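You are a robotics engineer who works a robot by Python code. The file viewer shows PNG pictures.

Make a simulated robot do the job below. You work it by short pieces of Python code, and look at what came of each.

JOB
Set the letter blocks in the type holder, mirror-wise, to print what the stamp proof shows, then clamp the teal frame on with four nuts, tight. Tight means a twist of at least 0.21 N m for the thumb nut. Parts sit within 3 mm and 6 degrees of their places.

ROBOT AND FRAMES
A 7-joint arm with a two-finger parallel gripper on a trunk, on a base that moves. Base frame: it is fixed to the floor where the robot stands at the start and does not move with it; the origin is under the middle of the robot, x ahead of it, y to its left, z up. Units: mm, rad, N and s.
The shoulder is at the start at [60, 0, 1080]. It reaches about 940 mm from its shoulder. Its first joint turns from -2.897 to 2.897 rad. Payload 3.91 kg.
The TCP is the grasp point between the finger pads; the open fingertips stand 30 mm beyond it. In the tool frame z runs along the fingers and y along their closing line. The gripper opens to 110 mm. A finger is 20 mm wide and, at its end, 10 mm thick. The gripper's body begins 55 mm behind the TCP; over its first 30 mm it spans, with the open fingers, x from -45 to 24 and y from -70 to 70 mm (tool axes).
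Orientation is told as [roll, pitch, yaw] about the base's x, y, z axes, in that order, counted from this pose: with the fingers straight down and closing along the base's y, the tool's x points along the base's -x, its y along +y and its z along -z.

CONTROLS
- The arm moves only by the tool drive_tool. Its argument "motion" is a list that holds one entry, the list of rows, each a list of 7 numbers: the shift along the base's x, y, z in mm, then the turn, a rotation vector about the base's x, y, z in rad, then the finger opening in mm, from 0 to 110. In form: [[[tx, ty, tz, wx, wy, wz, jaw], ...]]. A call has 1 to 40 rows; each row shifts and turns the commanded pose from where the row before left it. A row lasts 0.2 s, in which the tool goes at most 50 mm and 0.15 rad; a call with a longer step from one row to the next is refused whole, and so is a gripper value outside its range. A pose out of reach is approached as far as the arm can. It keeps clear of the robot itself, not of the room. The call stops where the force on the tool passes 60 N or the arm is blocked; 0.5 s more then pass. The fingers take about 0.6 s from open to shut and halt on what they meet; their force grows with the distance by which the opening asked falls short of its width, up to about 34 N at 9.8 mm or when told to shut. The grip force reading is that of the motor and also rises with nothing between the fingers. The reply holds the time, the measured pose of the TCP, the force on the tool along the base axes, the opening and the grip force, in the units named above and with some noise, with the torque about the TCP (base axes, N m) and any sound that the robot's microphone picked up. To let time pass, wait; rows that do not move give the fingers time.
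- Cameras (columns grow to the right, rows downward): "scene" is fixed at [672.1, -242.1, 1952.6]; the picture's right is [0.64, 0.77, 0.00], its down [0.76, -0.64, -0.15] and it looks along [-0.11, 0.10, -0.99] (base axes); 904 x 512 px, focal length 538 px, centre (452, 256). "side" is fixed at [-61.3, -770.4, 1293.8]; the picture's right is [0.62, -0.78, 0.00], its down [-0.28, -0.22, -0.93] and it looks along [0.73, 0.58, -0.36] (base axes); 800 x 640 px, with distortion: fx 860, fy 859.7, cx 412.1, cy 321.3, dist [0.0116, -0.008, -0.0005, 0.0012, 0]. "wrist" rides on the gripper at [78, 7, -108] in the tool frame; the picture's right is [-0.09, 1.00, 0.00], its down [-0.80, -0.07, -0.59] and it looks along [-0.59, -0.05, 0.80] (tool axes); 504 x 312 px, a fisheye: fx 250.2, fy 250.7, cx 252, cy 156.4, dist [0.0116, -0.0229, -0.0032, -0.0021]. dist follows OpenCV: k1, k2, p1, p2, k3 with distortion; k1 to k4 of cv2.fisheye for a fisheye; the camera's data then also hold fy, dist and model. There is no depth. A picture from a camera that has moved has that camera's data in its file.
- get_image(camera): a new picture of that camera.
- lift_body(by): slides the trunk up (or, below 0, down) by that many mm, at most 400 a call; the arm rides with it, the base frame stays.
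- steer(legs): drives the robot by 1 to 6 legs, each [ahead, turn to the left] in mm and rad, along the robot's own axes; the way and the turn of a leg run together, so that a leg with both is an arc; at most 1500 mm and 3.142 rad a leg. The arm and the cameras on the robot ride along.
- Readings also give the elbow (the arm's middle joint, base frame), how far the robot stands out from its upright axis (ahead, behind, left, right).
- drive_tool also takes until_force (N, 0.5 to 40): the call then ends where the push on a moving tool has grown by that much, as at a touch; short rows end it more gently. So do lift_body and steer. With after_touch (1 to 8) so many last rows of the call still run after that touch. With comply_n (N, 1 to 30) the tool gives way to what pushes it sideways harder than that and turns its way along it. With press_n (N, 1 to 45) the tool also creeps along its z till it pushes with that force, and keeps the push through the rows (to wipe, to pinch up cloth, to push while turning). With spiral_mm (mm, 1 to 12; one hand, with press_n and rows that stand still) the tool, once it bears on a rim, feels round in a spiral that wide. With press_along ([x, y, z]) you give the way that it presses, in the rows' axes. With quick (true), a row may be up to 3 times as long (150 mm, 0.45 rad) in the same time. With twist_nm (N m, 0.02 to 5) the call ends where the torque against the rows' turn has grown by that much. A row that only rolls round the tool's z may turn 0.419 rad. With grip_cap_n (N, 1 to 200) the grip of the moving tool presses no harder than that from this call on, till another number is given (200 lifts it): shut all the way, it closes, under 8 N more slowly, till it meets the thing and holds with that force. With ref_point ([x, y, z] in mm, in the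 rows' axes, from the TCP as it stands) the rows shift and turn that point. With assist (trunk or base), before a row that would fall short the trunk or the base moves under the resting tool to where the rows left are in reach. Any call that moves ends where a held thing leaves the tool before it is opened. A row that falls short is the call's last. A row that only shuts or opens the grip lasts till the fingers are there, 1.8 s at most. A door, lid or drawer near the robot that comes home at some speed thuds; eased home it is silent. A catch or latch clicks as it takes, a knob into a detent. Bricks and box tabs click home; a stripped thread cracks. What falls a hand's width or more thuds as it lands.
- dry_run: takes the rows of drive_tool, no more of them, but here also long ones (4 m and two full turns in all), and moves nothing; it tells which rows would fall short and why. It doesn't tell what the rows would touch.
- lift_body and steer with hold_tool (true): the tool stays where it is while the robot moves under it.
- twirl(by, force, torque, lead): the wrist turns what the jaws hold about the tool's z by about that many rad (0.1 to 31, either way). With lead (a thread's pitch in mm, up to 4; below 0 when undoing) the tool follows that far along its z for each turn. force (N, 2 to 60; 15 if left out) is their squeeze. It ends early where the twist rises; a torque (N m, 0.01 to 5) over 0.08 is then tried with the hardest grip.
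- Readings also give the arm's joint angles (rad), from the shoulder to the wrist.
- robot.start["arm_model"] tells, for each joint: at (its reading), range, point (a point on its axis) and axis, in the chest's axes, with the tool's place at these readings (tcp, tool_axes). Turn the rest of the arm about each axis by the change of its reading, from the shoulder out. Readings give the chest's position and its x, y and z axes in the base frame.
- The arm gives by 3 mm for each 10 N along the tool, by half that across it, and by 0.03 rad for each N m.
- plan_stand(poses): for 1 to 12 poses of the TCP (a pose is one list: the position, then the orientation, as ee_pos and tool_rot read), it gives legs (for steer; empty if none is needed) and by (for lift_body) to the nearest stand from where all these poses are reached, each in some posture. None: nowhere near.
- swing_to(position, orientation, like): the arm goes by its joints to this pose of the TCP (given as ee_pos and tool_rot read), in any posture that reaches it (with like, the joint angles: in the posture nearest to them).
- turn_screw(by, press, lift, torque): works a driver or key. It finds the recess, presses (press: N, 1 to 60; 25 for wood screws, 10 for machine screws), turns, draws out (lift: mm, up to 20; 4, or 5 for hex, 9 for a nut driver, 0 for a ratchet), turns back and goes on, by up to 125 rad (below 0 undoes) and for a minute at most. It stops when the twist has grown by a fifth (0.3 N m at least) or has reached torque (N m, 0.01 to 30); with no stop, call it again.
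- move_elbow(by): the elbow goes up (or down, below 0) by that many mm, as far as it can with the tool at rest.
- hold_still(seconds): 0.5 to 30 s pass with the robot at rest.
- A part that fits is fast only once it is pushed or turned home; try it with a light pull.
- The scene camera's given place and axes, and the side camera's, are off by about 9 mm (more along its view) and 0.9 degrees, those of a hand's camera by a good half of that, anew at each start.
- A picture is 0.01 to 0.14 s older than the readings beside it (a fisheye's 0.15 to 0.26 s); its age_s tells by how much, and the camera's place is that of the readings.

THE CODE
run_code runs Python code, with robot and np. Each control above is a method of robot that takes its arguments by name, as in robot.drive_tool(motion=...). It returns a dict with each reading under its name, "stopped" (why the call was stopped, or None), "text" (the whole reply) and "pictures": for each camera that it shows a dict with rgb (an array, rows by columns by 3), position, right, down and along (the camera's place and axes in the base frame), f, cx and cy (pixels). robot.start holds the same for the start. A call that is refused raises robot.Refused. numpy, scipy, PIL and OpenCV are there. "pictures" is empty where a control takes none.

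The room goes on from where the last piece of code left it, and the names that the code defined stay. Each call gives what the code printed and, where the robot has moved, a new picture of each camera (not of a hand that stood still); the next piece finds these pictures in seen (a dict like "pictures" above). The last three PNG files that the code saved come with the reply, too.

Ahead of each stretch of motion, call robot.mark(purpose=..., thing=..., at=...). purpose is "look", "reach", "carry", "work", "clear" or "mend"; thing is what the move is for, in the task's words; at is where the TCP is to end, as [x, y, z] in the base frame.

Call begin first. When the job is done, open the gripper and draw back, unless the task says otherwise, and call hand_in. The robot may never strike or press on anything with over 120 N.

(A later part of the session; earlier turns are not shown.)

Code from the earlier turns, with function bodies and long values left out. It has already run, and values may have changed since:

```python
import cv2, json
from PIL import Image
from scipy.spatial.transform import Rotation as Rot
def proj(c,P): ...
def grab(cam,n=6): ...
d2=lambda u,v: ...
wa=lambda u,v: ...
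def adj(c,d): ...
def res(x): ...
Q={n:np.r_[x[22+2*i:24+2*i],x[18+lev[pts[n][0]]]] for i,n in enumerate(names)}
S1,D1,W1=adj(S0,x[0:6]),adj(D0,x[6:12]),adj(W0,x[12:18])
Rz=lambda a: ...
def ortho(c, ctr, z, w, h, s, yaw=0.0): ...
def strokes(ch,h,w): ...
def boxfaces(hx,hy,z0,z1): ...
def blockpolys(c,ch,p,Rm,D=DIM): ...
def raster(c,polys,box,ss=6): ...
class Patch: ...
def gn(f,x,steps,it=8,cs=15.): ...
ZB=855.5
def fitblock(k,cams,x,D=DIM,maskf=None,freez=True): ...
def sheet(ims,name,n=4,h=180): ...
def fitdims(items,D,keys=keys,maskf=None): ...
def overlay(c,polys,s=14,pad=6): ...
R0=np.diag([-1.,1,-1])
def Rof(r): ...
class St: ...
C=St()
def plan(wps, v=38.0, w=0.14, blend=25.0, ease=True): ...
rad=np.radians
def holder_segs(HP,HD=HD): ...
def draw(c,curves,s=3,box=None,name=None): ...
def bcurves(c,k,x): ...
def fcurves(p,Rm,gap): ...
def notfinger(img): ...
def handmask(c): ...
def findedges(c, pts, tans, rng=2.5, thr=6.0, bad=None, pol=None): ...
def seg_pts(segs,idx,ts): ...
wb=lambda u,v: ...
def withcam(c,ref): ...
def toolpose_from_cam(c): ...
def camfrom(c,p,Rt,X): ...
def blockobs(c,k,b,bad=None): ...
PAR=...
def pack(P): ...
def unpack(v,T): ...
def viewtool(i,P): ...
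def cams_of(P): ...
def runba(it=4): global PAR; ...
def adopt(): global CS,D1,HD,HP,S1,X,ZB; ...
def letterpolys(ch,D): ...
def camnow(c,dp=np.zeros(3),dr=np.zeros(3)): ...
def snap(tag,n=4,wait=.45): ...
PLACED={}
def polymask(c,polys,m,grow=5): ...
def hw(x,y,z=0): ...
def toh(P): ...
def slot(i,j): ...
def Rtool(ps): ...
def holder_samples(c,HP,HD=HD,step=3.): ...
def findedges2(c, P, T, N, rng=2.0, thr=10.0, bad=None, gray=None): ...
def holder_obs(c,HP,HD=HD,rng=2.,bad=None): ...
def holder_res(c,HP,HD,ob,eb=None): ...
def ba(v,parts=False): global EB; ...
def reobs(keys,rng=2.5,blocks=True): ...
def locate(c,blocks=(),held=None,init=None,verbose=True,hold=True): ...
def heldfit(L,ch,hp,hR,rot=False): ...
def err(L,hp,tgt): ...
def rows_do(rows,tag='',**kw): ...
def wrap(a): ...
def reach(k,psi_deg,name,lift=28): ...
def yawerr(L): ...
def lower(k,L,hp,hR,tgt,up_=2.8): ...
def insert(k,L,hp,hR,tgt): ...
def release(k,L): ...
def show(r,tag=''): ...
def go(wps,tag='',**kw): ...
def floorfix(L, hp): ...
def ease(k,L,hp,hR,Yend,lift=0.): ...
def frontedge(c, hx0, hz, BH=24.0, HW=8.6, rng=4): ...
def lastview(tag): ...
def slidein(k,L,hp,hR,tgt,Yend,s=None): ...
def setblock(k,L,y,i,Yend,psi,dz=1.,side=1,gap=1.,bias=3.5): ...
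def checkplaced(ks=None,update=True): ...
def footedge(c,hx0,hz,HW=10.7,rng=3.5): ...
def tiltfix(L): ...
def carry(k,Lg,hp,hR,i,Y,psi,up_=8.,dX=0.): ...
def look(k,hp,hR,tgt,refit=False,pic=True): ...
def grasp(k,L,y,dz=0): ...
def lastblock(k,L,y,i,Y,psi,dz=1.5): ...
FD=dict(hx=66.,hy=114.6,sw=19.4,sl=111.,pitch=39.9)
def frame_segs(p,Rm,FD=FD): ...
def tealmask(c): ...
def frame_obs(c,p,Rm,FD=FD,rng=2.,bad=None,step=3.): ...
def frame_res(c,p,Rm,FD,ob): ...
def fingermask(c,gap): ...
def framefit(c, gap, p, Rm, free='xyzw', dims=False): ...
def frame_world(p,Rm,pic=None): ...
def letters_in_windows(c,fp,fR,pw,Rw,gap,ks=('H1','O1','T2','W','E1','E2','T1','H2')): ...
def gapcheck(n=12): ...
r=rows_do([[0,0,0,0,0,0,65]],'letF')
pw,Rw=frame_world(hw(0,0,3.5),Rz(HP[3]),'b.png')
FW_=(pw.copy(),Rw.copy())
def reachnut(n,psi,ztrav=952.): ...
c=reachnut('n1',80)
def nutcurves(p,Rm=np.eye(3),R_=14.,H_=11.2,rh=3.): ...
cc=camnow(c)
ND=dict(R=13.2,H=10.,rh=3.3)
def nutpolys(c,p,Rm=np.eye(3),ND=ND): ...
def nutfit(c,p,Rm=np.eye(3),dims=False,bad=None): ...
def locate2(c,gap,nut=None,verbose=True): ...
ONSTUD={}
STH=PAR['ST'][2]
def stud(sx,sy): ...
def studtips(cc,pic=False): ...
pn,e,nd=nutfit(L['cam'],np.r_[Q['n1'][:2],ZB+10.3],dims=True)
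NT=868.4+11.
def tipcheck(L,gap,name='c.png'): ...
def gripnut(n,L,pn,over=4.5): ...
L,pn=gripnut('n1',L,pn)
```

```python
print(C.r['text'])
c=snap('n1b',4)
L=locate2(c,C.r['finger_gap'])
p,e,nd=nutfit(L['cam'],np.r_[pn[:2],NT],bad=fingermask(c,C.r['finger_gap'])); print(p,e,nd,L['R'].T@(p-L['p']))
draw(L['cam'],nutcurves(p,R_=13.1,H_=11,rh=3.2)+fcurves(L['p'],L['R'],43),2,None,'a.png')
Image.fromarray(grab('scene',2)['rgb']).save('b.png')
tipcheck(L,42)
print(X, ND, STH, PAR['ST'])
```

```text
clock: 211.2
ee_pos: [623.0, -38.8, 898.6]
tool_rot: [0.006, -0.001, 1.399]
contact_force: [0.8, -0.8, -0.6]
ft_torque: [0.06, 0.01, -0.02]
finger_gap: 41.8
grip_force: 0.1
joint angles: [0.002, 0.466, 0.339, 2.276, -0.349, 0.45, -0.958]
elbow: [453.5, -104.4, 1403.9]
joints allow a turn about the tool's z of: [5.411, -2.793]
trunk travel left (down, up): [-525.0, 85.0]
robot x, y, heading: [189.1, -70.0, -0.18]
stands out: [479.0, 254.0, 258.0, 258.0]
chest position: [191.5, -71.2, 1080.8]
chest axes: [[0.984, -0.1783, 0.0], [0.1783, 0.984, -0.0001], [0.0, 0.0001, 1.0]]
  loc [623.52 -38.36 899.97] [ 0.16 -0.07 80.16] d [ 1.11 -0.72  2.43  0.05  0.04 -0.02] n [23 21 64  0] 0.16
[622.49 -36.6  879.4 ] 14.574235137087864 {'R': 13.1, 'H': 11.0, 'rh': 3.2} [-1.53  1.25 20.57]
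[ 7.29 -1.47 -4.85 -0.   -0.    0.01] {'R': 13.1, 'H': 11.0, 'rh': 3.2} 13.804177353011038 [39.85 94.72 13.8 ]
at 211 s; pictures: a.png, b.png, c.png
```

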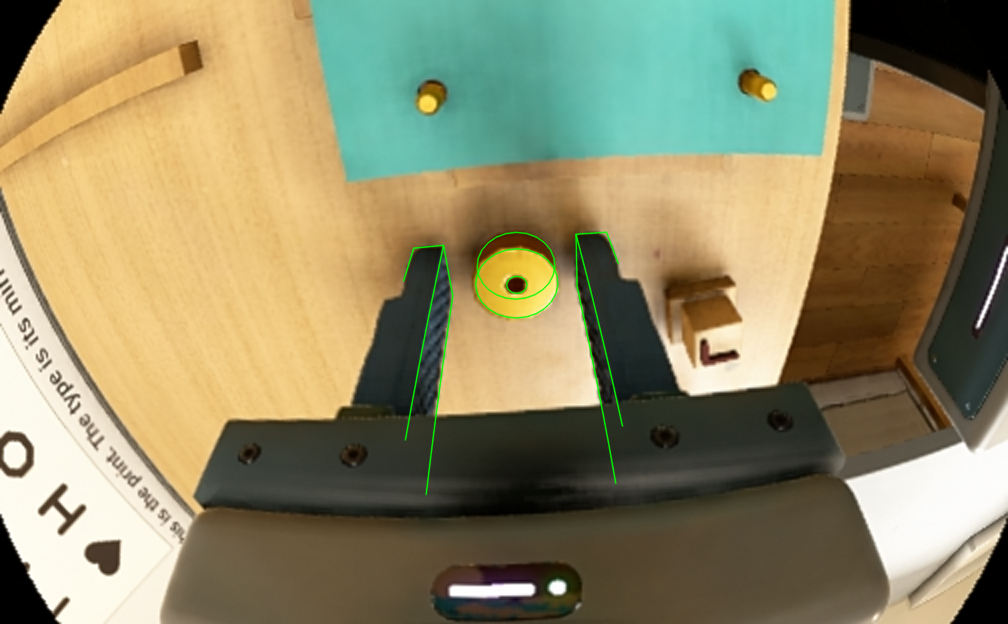

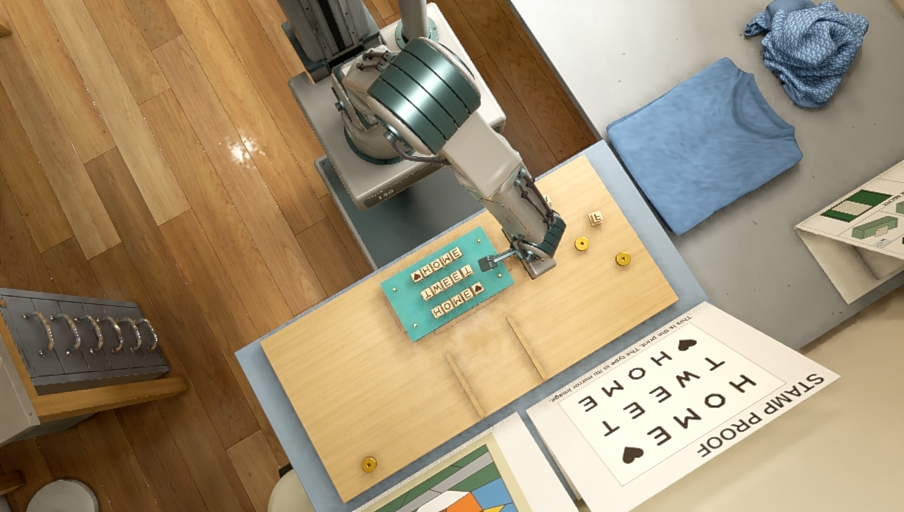

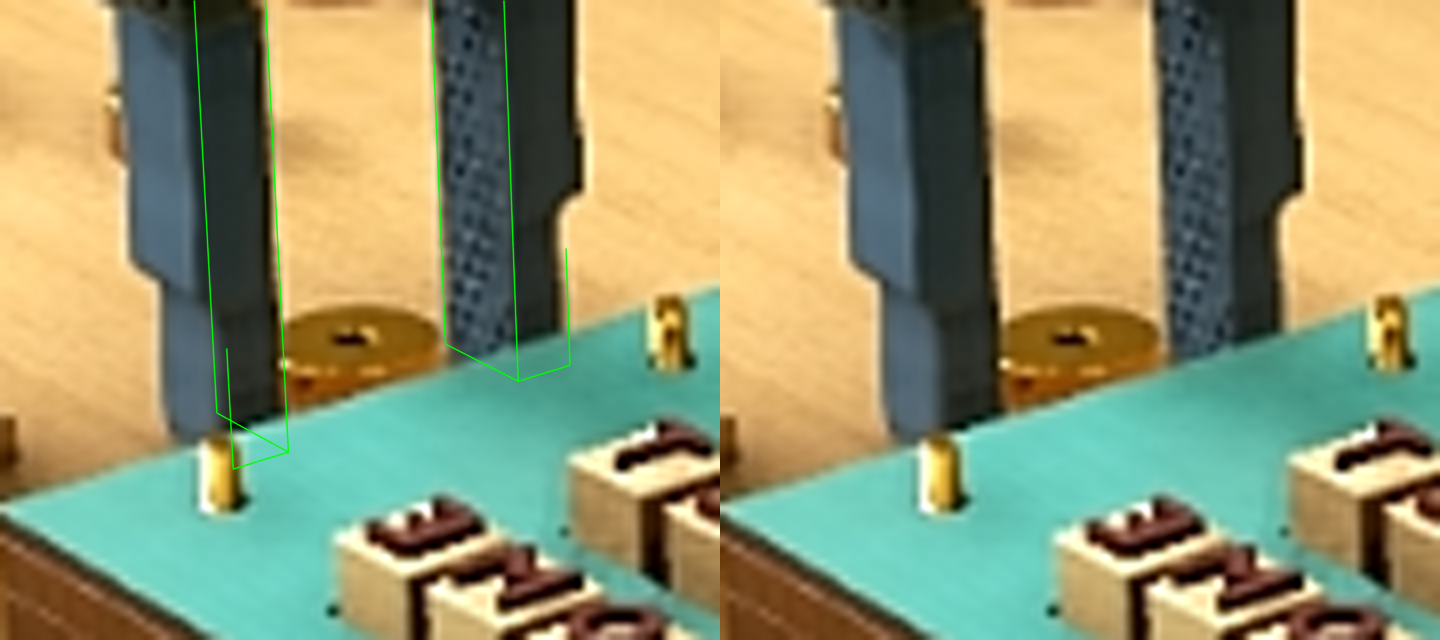

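```python
g=grab('scene',6)
im=g['rgb']
def crop(im,cx,cy,ang,w,h,s):
    M=cv2.getRotationMatrix2D((cx,cy),ang,s); M[:,2]+=[w/2-cx,h/2-cy]
    return cv2.warpAffine(im,M,(w,h),flags=cv2.INTER_CUBIC)
a=crop(im,447,283,180-30,700,500,5)
b=crop(im,660,400,180-30,700,500,2.6)
Image.fromarray(np.vstack([np.hstack([a,b]),np.hstack([a[:,::-1],b])])).save('a.png')
```

```text
at 211 s; pictures: a.png
```

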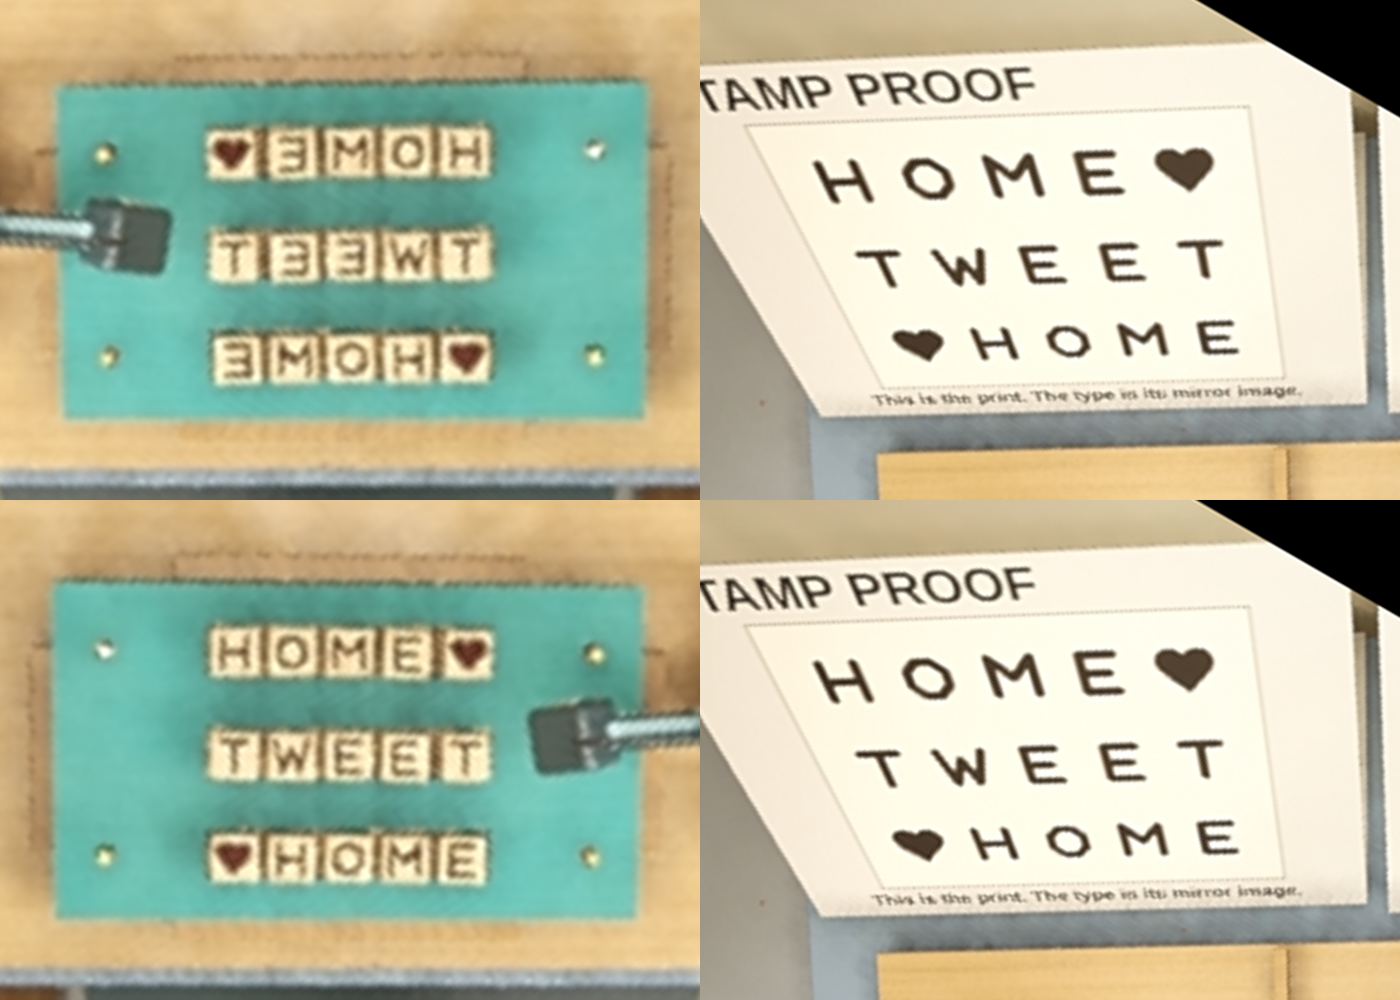

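```python
pn=p.copy()
d=np.r_[pn[:2]-L['p'][:2],1.5]
r=rows_do([[d[0],d[1],d[2],0,0,0,36],[0,0,0,0,0,0,32],[0,0,0,0,0,0,0]],'shut n1',grip_cap_n=200)
c=snap('n1 held',4); L=locate2(c,r['finger_gap'])
bad=fingermask(c,r['finger_gap'])
p,e,nd=nutfit(L['cam'],np.r_[pn[:2],NT],bad=bad); NUT=L['R'].T@(p-L['p']); print(p,e,NUT)
draw(L['cam'],nutcurves(p,R_=13.1,H_=11,rh=3.2),8,(205,95,305,185),'a.png')
tipcheck(L,r['finger_gap'])
```

```text
shut n1 t 211.9 pos [621.7, -37.3, 899.2] rot [ 0.2 -0.1 80.2] F [0.0, 0.0, 0.2] gap 26.3 grip 34.3 
  loc [622.55 -37.88 899.62] [ 0.17 -0.13 80.21] d [-0.97 -1.25 -1.38  0.06  0.04 -0.03] n [23 21 64  0] 0.16
[622.57 -36.61 879.4 ] 13.404177785402155 [-1.21  0.15 20.22]
at 212 s; pictures: scene, wrist, side, a.png, c.png
```

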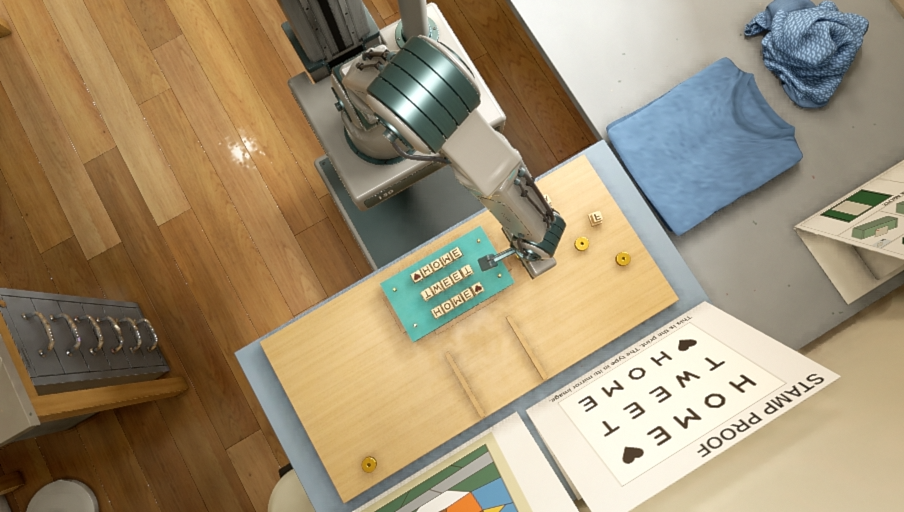

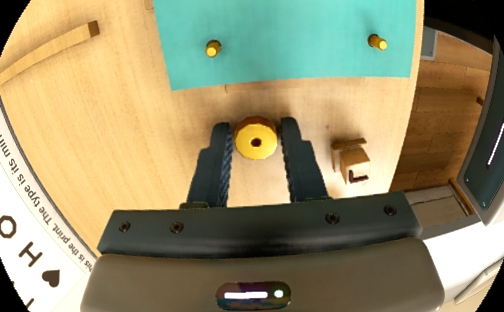

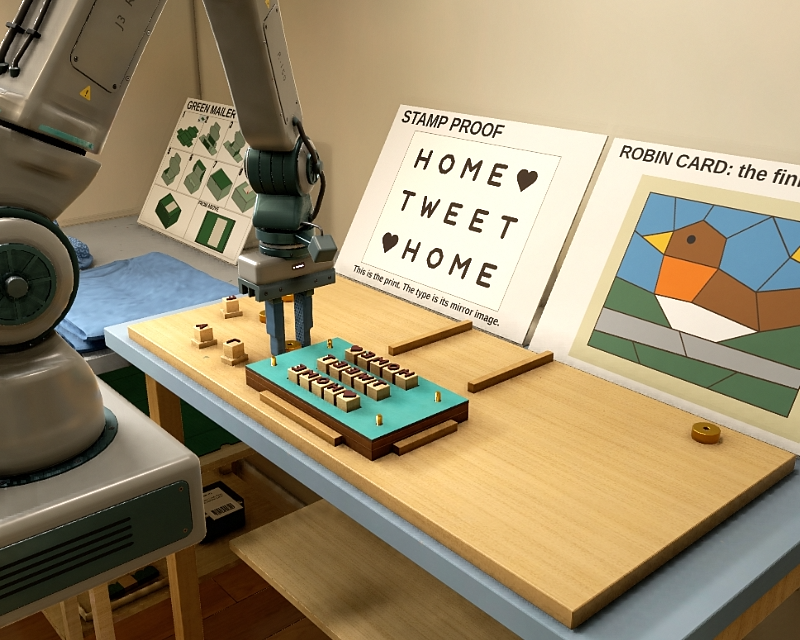

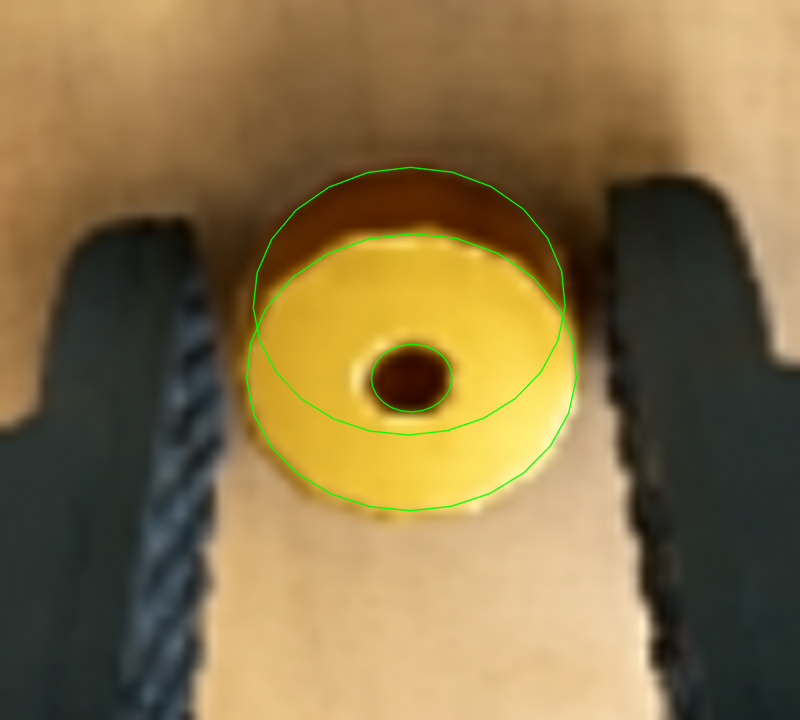

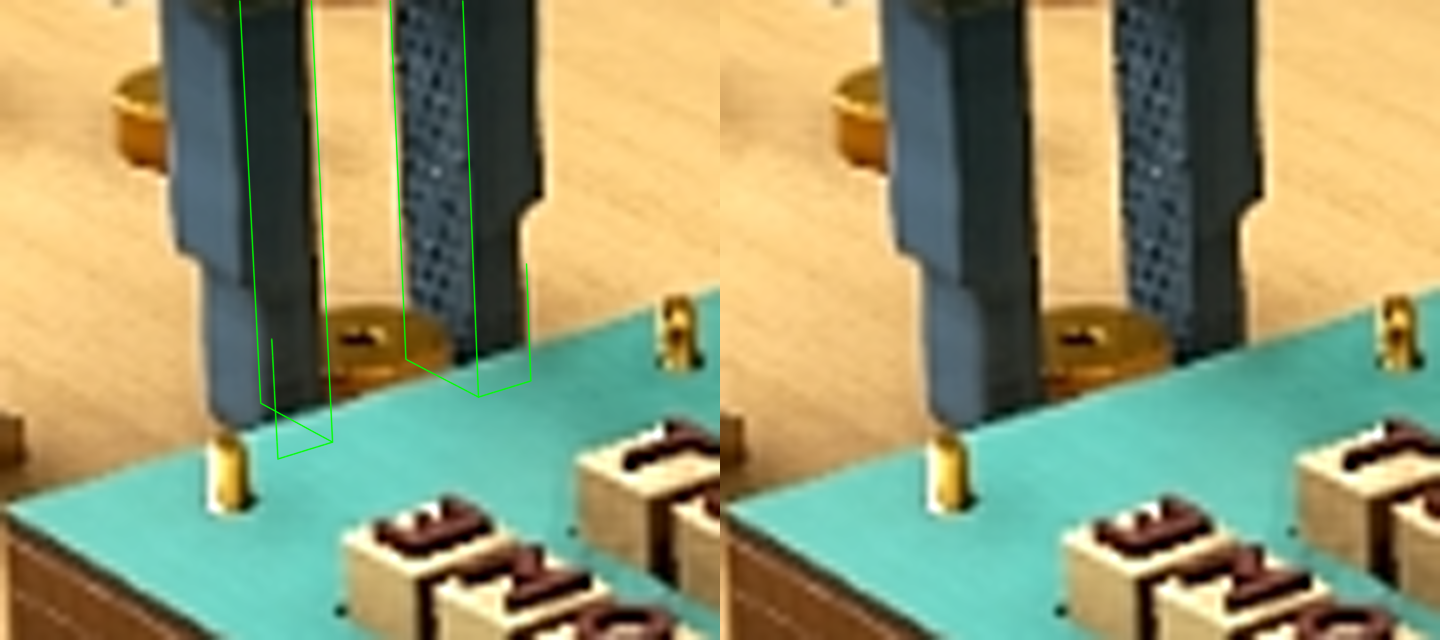

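```python
rr=robot.get_image(camera='wrist'); print(rr['text'])
c=snap('n1 held',4); L=locate2(c,r['finger_gap'])
draw(L['cam'],nutcurves(p,R_=13.1,H_=11,rh=3.2)+fcurves(L['p'],L['R'],27.3),8,(205,95,305,205),'a.png')
```

```text
taken
  loc [622.56 -37.89 899.62] [ 0.17 -0.13 80.21] d [-0.96 -1.26 -1.37  0.06  0.04 -0.04] n [23 21 64  0] 0.17
at 212 s; pictures: a.png
```

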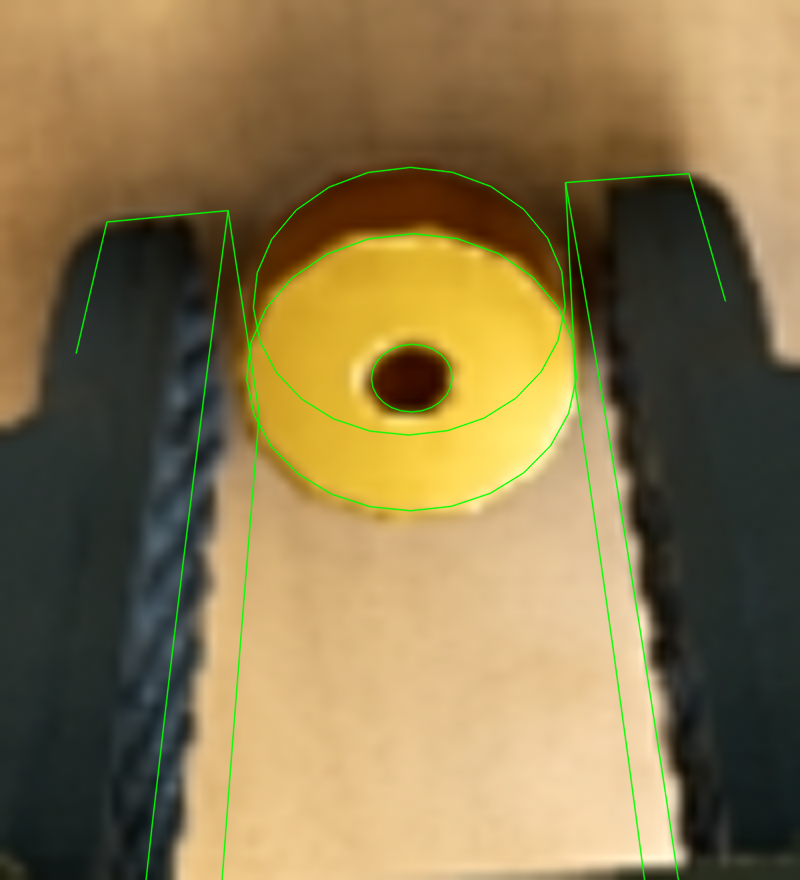

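```python
SOFF={(1,1):np.r_[.6,-.1],(-1,1):np.r_[.3,.1],(1,-1):np.r_[0.,0],(-1,-1):np.r_[0.,0]}
def studw(s):
    o=SOFF[s]; return hw(s[0]*PAR['ST'][0]+o[0],s[1]*PAR['ST'][1]+o[1],STH)
studtips(L['cam'])
S=(1,1); tp=studw(S); print(tp)
C.p=L['p'].copy(); C.yaw=L['yaw']; C.jaw=0.
psi=rad(80.2); tg=tp-Rtool(psi)@(NUT+[0,0,11])
robot.mark(purpose='carry',thing='thumb nut',at=[float(a) for a in tg])
rows,end=plan([((*C.p[:2],tg[2]+14),psi,0),((*tg[:2],tg[2]+12),psi,0),(tg+[0,0,5.5],psi,0)],v=26,blend=12)
r=rows_do(rows+[[0,0,0,0,0,0,0]],'carry n1'); C.p=end[:3].copy()
c=snap('n1 hover',4); L=locate2(c,r['finger_gap'],nut=NUT)
print(tg)
draw(L['cam'],nutcurves(L['p']+L['R']@NUT,R_=13.1,H_=11,rh=3.2)+fcurves(L['p'],L['R'],27.3),8,(205,85,305,185),'a.png')
tipcheck(L,r['finger_gap'])
```

```text
stud 1 1 seen off by [0.6  0.03] 13.8
  stud -1 1 seen off by [0.2  0.09] 17.0
[ 626.13 -102.75  901.9 ]
carry n1 t 213.6 pos [622.7, -103.0, 939.0] rot [ 0.2 -0.1 80.2] F [0.0, 0.0, -0.9] gap 26.2 grip 34.2 
  loc [ 623.17 -102.34  940.87] [ 0.23 -0.19 80.22] d [ 1.94 -0.86  0.98  0.05  0.03 -0.  ] n [41 52 29  0] 0.31
[ 626.07 -103.97  933.13]
at 214 s; pictures: scene, wrist, side, a.png, c.png
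```

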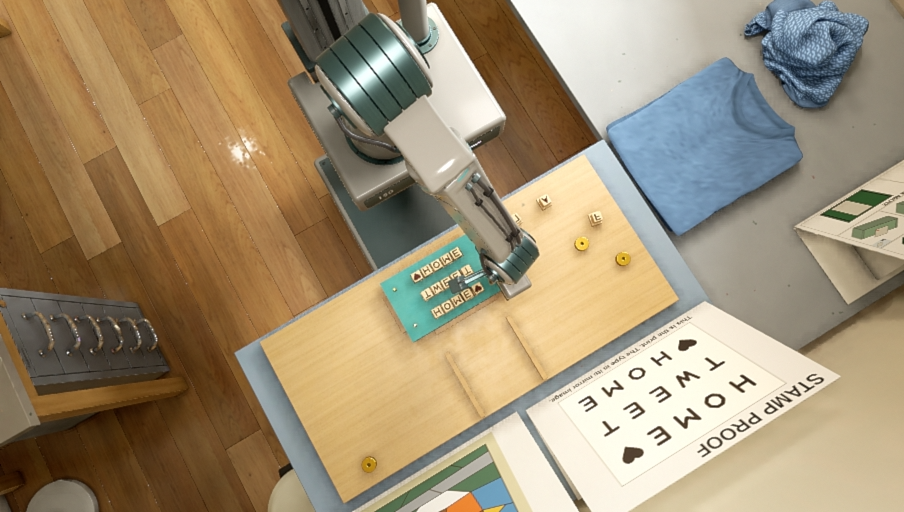

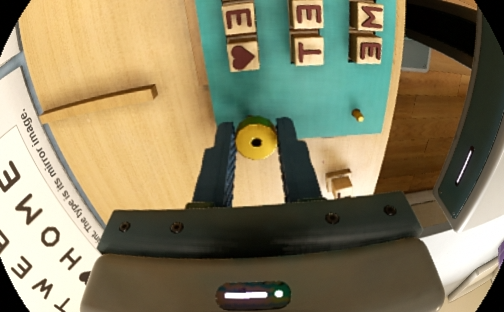

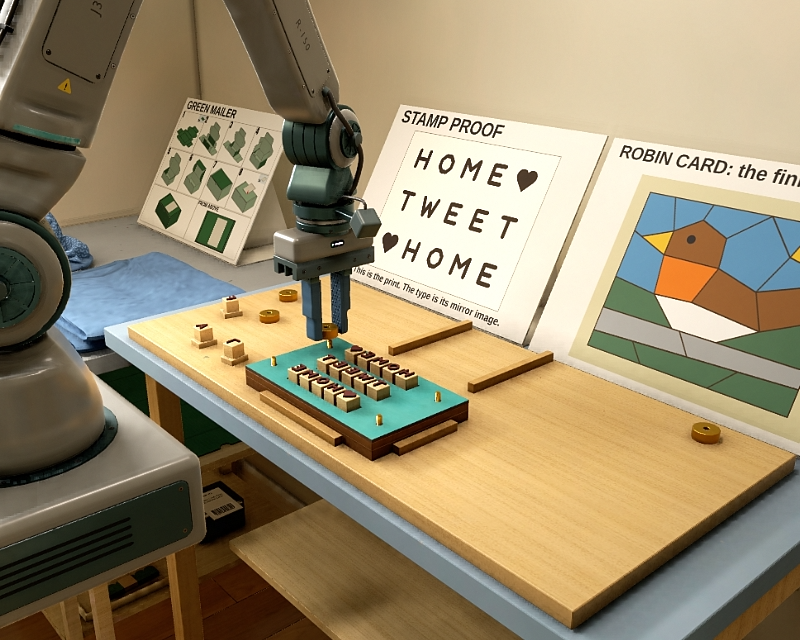

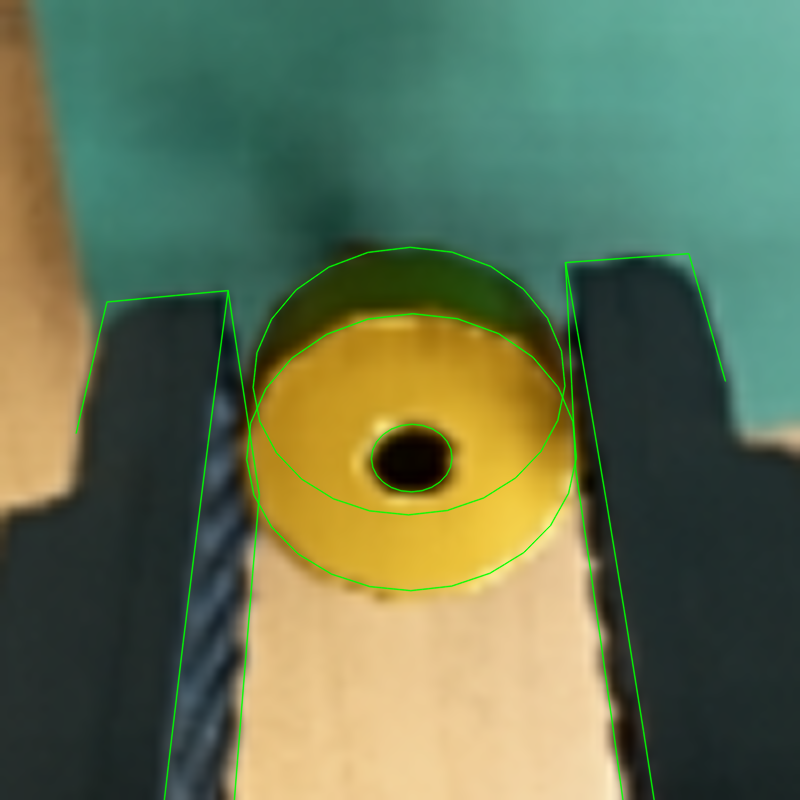

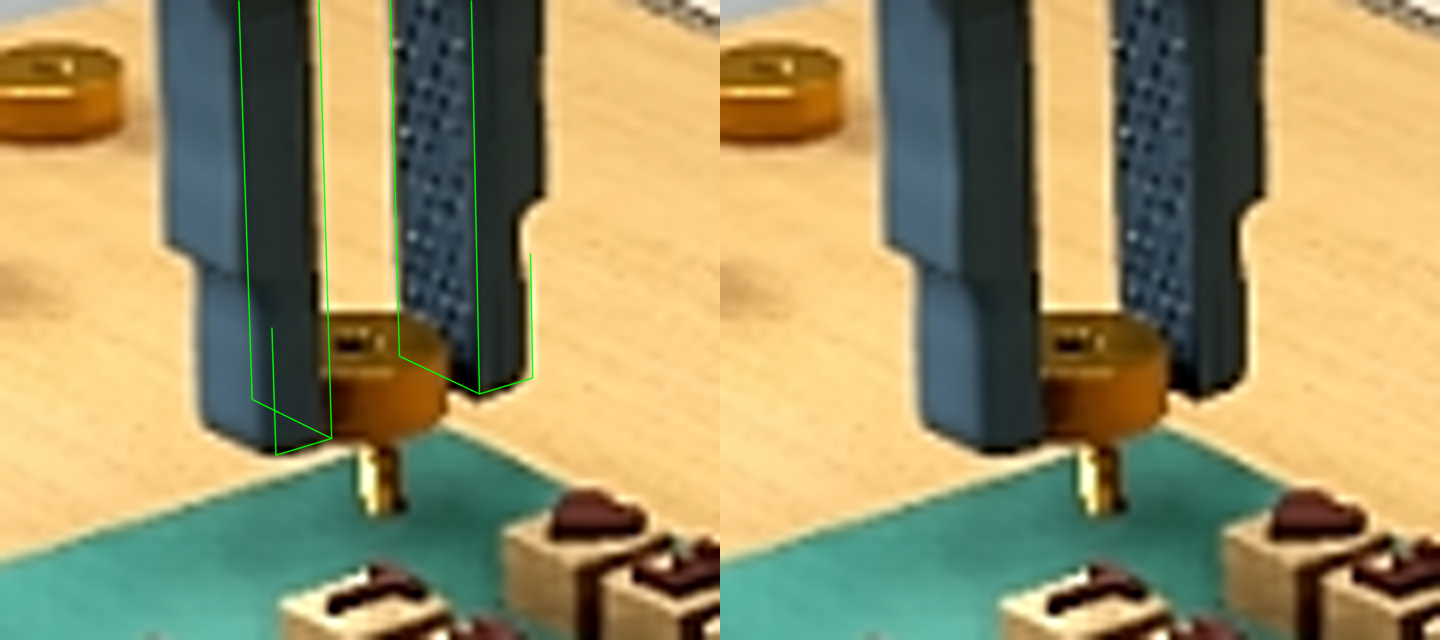

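```python
def heldnut(L,c,gap,N0):
    w=L['p']+L['R']@N0; p,e,nd=nutfit(L['cam'],w,Rm=L['R']@R0.T if False else np.eye(3),bad=fingermask(c,gap)); return L['R'].T@(p-L['p']),e
N2,e=heldnut(L,c,r['finger_gap'],NUT); print(N2,e); NUT=N2
def nuterr(L,S): return studw(S)-(L['p']+L['R']@(NUT+[0,0,11]))
d=nuterr(L,S); print(d)
r=rows_do([[d[0]*.7,d[1]*.7,d[2]*.3,0,0,0,0],[d[0]*.3,d[1]*.3,d[2]*.3,0,0,0,0],[0,0,d[2]*.2,0,0,0,0],[0,0,d[2]*.2,0,0,0,0],[0,0,-1,0,0,0,0],[0,0,-1,0,0,0,0],[0,0,-1,0,0,0,0]],'touch n1',until_force=3)
c=snap('n1 touch',4); L=locate2(c,r['finger_gap'],nut=NUT); print(nuterr(L,S),heldnut(L,c,r['finger_gap'],NUT), r['ft_torque'])
tipcheck(L,r['finger_gap'])
```

```text
[-1.39  0.16 20.22] 14.111178653191642
[ 2.99 -1.93 -7.75]
touch n1 t 215.0 pos [626.9, -103.8, 933.3] rot [ 0.3  0.1 80.2] F [-0.3, -0.6, -0.1] gap 26.2 grip 33.7 STOP stopped in row 5: the force on the tool changed by as much as was asked; the commanded pose now lies on the row's line, as far along as the tool got
  loc [ 626.89 -103.96  933.21] [ 0.1  -0.12 80.15] d [-0.49 -1.07  0.9   0.05  0.04  0.02] n [40 53 31  0] 0.14
[-0.79 -0.26 -0.08] (array([-1.39,  0.16, 20.22]), np.float64(13.979119080564402)) [0.01, -0.01, -0.01]
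at 215 s; pictures: scene, wrist, side, c.png
```

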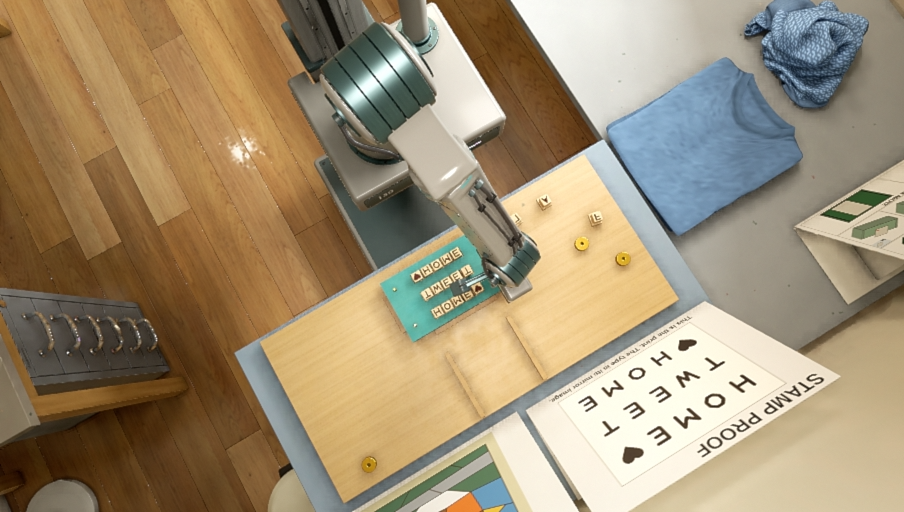

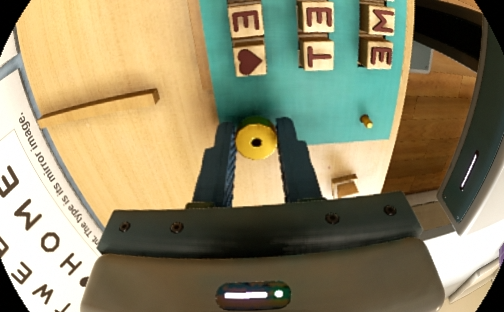

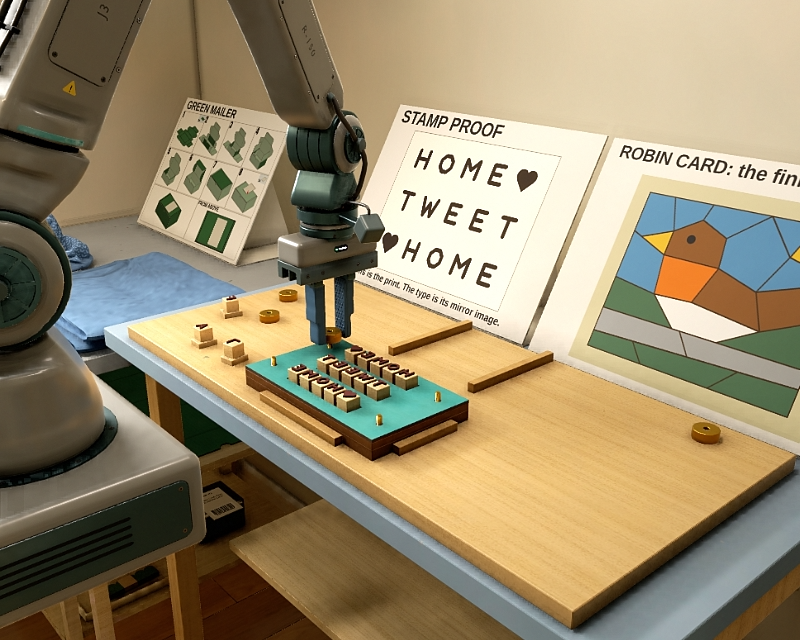

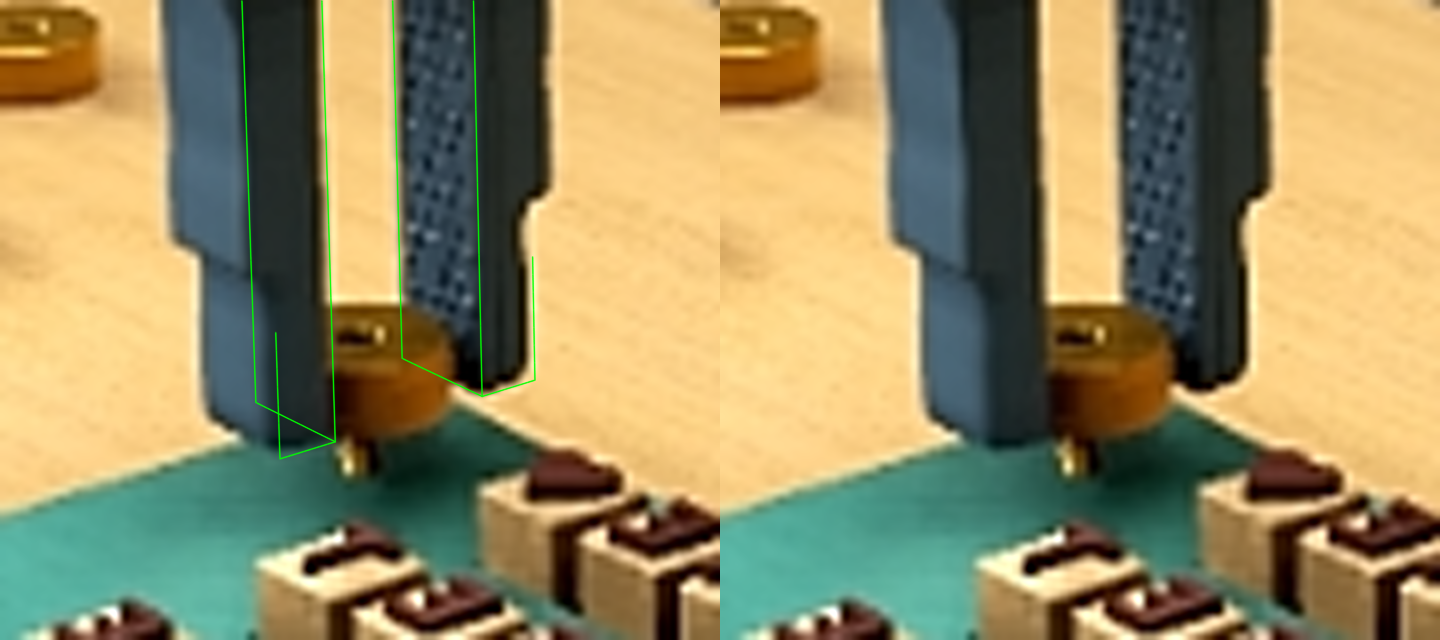

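```python
robot.mark(purpose='work',thing='thumb nut',at=[float(a) for a in studw(S)+[0,0,21]])
d=nuterr(L,S)
r=rows_do([[d[0],d[1],-.5,0,0,0,0],[0,0,0,0,0,0,0],[0,0,0,0,0,0,0],[0,0,0,0,0,0,0]],'seat n1',press_n=5)
print(r['text'])
c=snap('n1 seat',4); L=locate2(c,r['finger_gap'],nut=NUT); print(nuterr(L,S),heldnut(L,c,r['finger_gap'],NUT), r['ft_torque'])
tipcheck(L,r['finger_gap'])
```

```text
seat n1 t 216.1 pos [625.5, -104.8, 926.8] rot [ 0.3 -0.1 80.2] F [-0.2, -0.6, -3.3] gap 26.2 grip 34.5 
clock: 216.1
ee_pos: [625.5, -104.8, 926.8]
tool_rot: [0.006, -0.001, 1.399]
contact_force: [-0.2, -0.6, -3.3]
mean force: [0.02, -0.11, -0.72]
ft_torque: [0.0, -0.03, 0.01]
finger_gap: 26.2
grip_force: 34.5
joint angles: [0.209, 0.398, 0.375, 2.262, -0.284, 0.529, -1.192]
elbow: [420.6, -136.0, 1419.2]
joints allow a turn about the tool's z of: [5.585, -2.618]
trunk travel left (down, up): [-525.0, 85.0]
robot x, y, heading: [189.1, -70.0, -0.18]
stands out: [492.0, 254.0, 258.0, 258.0]
chest position: [191.7, -71.2, 1080.7]
chest axes: [[0.984, -0.1783, -0.0002], [0.1783, 0.984, -0.0001], [0.0002, 0.0, 1.0]]
  loc [ 626.55 -104.54  929.65] [ 0.1  -0.15 80.15] d [ 0.13 -1.51  2.    0.05  0.04  0.03] n [39 53 31  0] 0.19
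[-0.46  0.31  3.47] (array([-1.31,  0.14, 20.22]), np.float64(14.228026452089301)) [0.0, -0.03, 0.01]
at 216 s; pictures: scene, wrist, side, c.png
```

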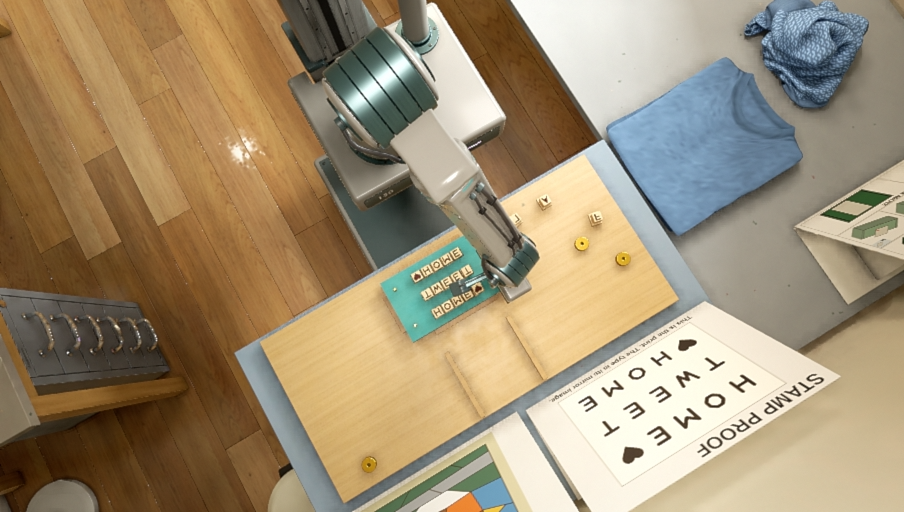

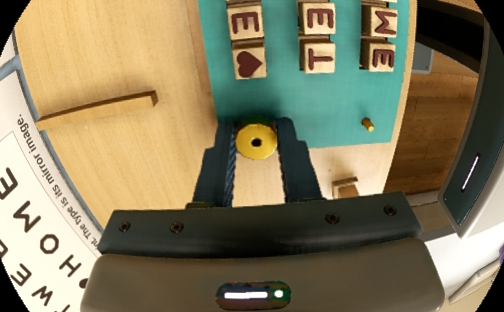

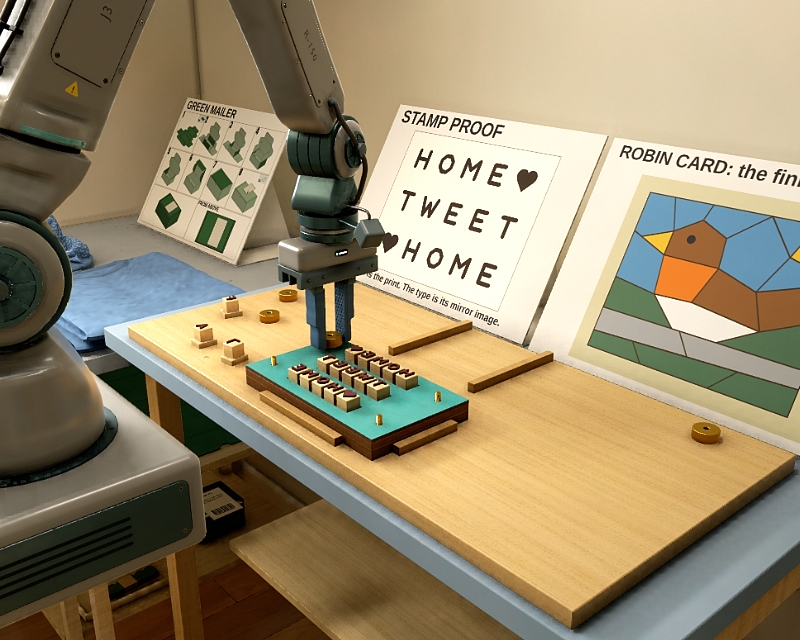

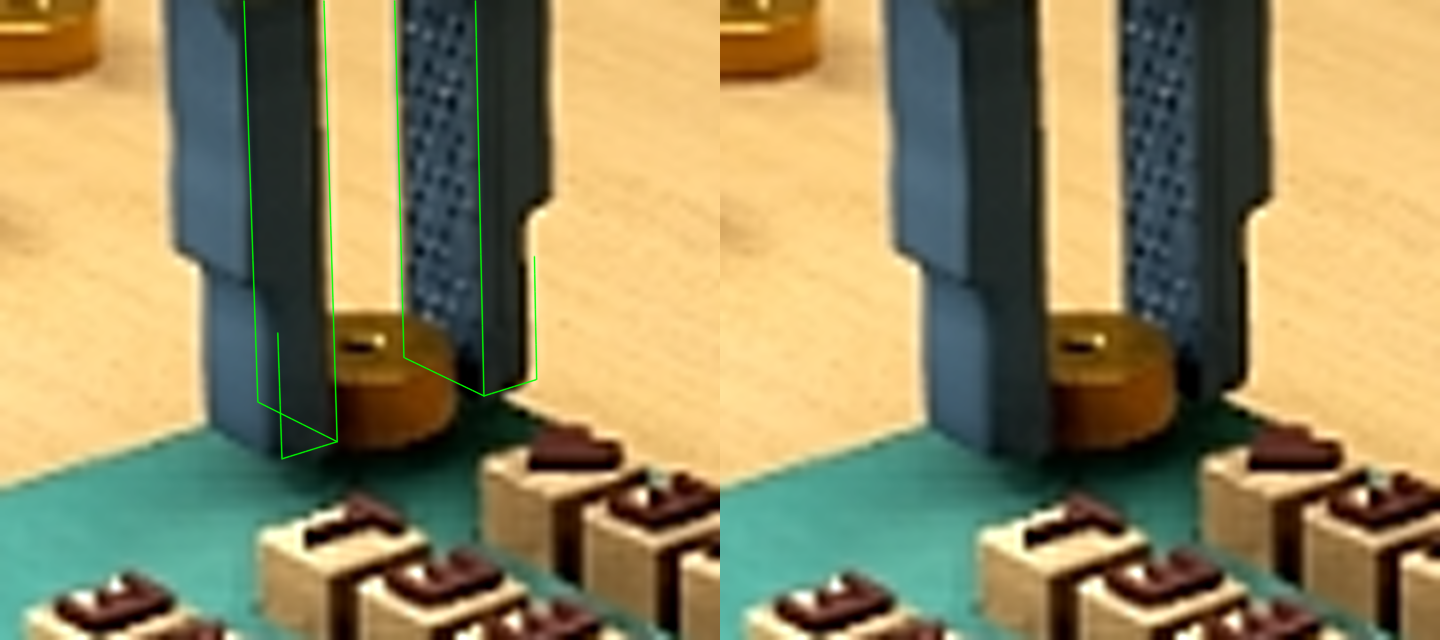

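```python
r=robot.twirl(by=31,lead=1,torque=0.30); C.r=r; print(r['text'])
```

```text
clock: 274.7
ee_pos: [625.7, -103.6, 923.5]
tool_rot: [-0.007, 0.0, 2.434]
contact_force: [0.8, 0.2, -0.3]
mean force: [-0.2, 0.1, -0.08]
ft_torque: [0.02, -0.01, 0.0]
finger_gap: 41.5
grip_force: 0.1
joint angles: [-0.946, 0.606, -0.99, 2.267, 0.85, 0.698, 3.004]
elbow: [441.5, 58.6, 1381.7]
trunk travel left (down, up): [-525.0, 85.0]
robot x, y, heading: [189.1, -70.0, -0.18]
stands out: [523.0, 254.0, 258.0, 258.0]
chest position: [191.6, -71.0, 1080.3]
chest axes: [[0.984, -0.1783, -0.0001], [0.1783, 0.984, -0.0002], [0.0001, 0.0002, 1.0]]
fingers rolled: 20.944
strokes: 7
at 275 s; pictures: scene, wrist, side
```

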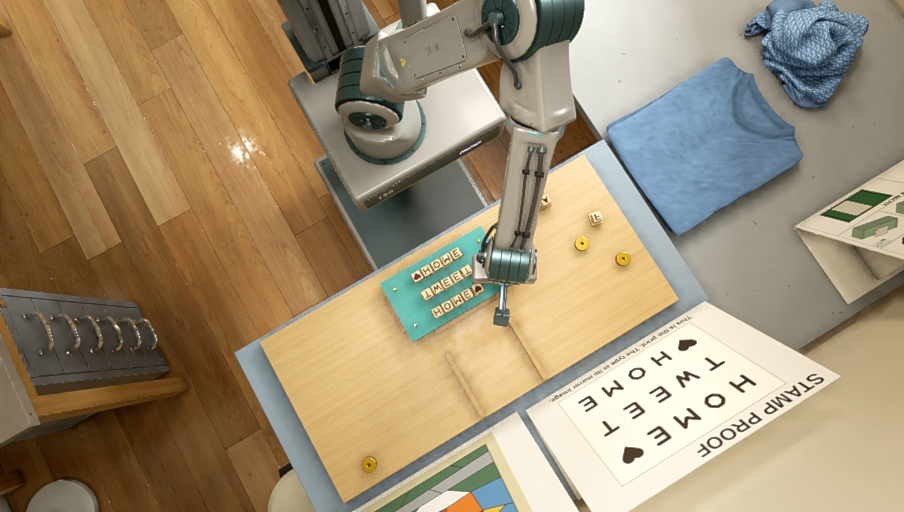

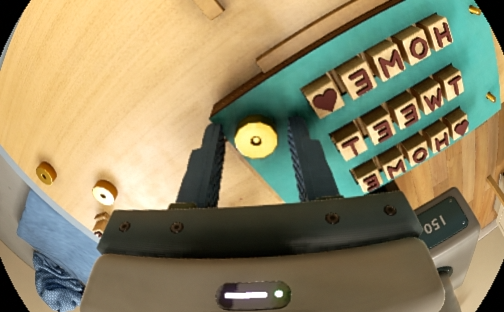

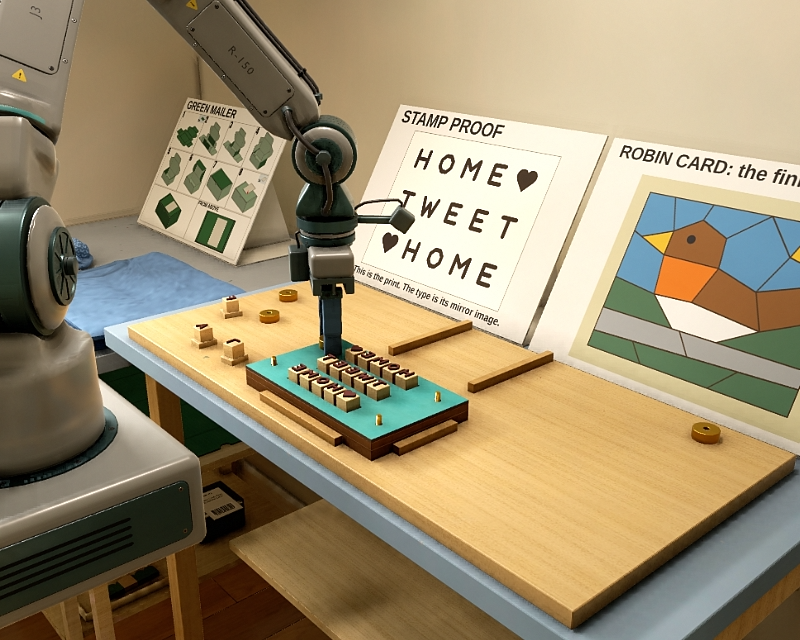

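```python
print({k:v for k,v in r.items() if k not in('pictures','text')})
c=snap('n1 tw1',4); L=locate2(c,r['finger_gap'],nut=NUT)
def nutfit3(cam,p0,bad,fixxy=False):
    p=np.array(p0,float)
    for rep in range(3):
        pl=nutpolys(cam,p,np.eye(3),ND); pa=Patch(cam,pl); x0,y0,x1,y1=pa.box; pa=Patch(cam,pl,maskf=lambda im:~bad[y0:y1,x0:x1])
        if fixxy:
            y,e=gn(lambda y:pa.res(cam,nutpolys(cam,np.r_[p[:2],y],np.eye(3),ND)),p[2:],[.3]); p[2]=y[0]
        else:
            p,e=gn(lambda y:pa.res(cam,nutpolys(cam,y,np.eye(3),ND)),p,[.3]*3)
    return p,e
bad=fingermask(c,r['finger_gap'])
print(nutfit3(L['cam'],studw(S)+[0,0,1.5],bad,True),nutfit3(L['cam'],studw(S)+[0,0,1.5],bad), FW_[0])
draw(L['cam'],nutcurves(np.r_[studw(S)[:2],891.8+11],R_=13.1,H_=11,rh=3.2),8,(205,85,305,185),'a.png')
draw(L['cam'],[],8,(205,85,305,185),'b.png')
tipcheck(L,r['finger_gap'])
```

```text
{'stopped': None, 'clock': 274.7, 'ee_pos': [625.7, -103.6, 923.5], 'tool_rot': [-0.007, 0.0, 2.434], 'contact_force': [0.8, 0.2, -0.3], 'mean force': [-0.2, 0.1, -0.08], 'ft_torque': [0.02, -0.01, 0.0], 'finger_gap': 41.5, 'grip_force': 0.1, 'joint angles': [-0.946, 0.606, -0.99, 2.267, 0.85, 0.698, 3.004], 'elbow': [441.5, 58.6, 1381.7], 'trunk travel left (down, up)': [-525.0, 85.0], 'robot x, y, heading': [189.1, -70.0, -0.18], 'stands out': [523.0, 254.0, 258.0, 258.0], 'chest position': [191.6, -71.0, 1080.3], 'chest axes': [[0.984, -0.1783, -0.0001], [0.1783, 0.984, -0.0002], [0.0001, 0.0002, 1.0]], 'fingers rolled': 20.944, 'strokes': 7}
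  loc [ 626.22 -102.89  923.2 ] [ -0.63  -0.26 139.59] d [-0.35 -1.57  0.15  0.06  0.03  0.07] n [71 23 13  0] 0.37
(array([ 626.13, -102.75,  903.34]), np.float64(15.064578733073077)) (array([ 627.63, -103.98,  906.63]), np.float64(13.82679218137446)) [ 570.67 -189.51  892.15]
at 275 s; pictures: a.png, b.png, c.png
```

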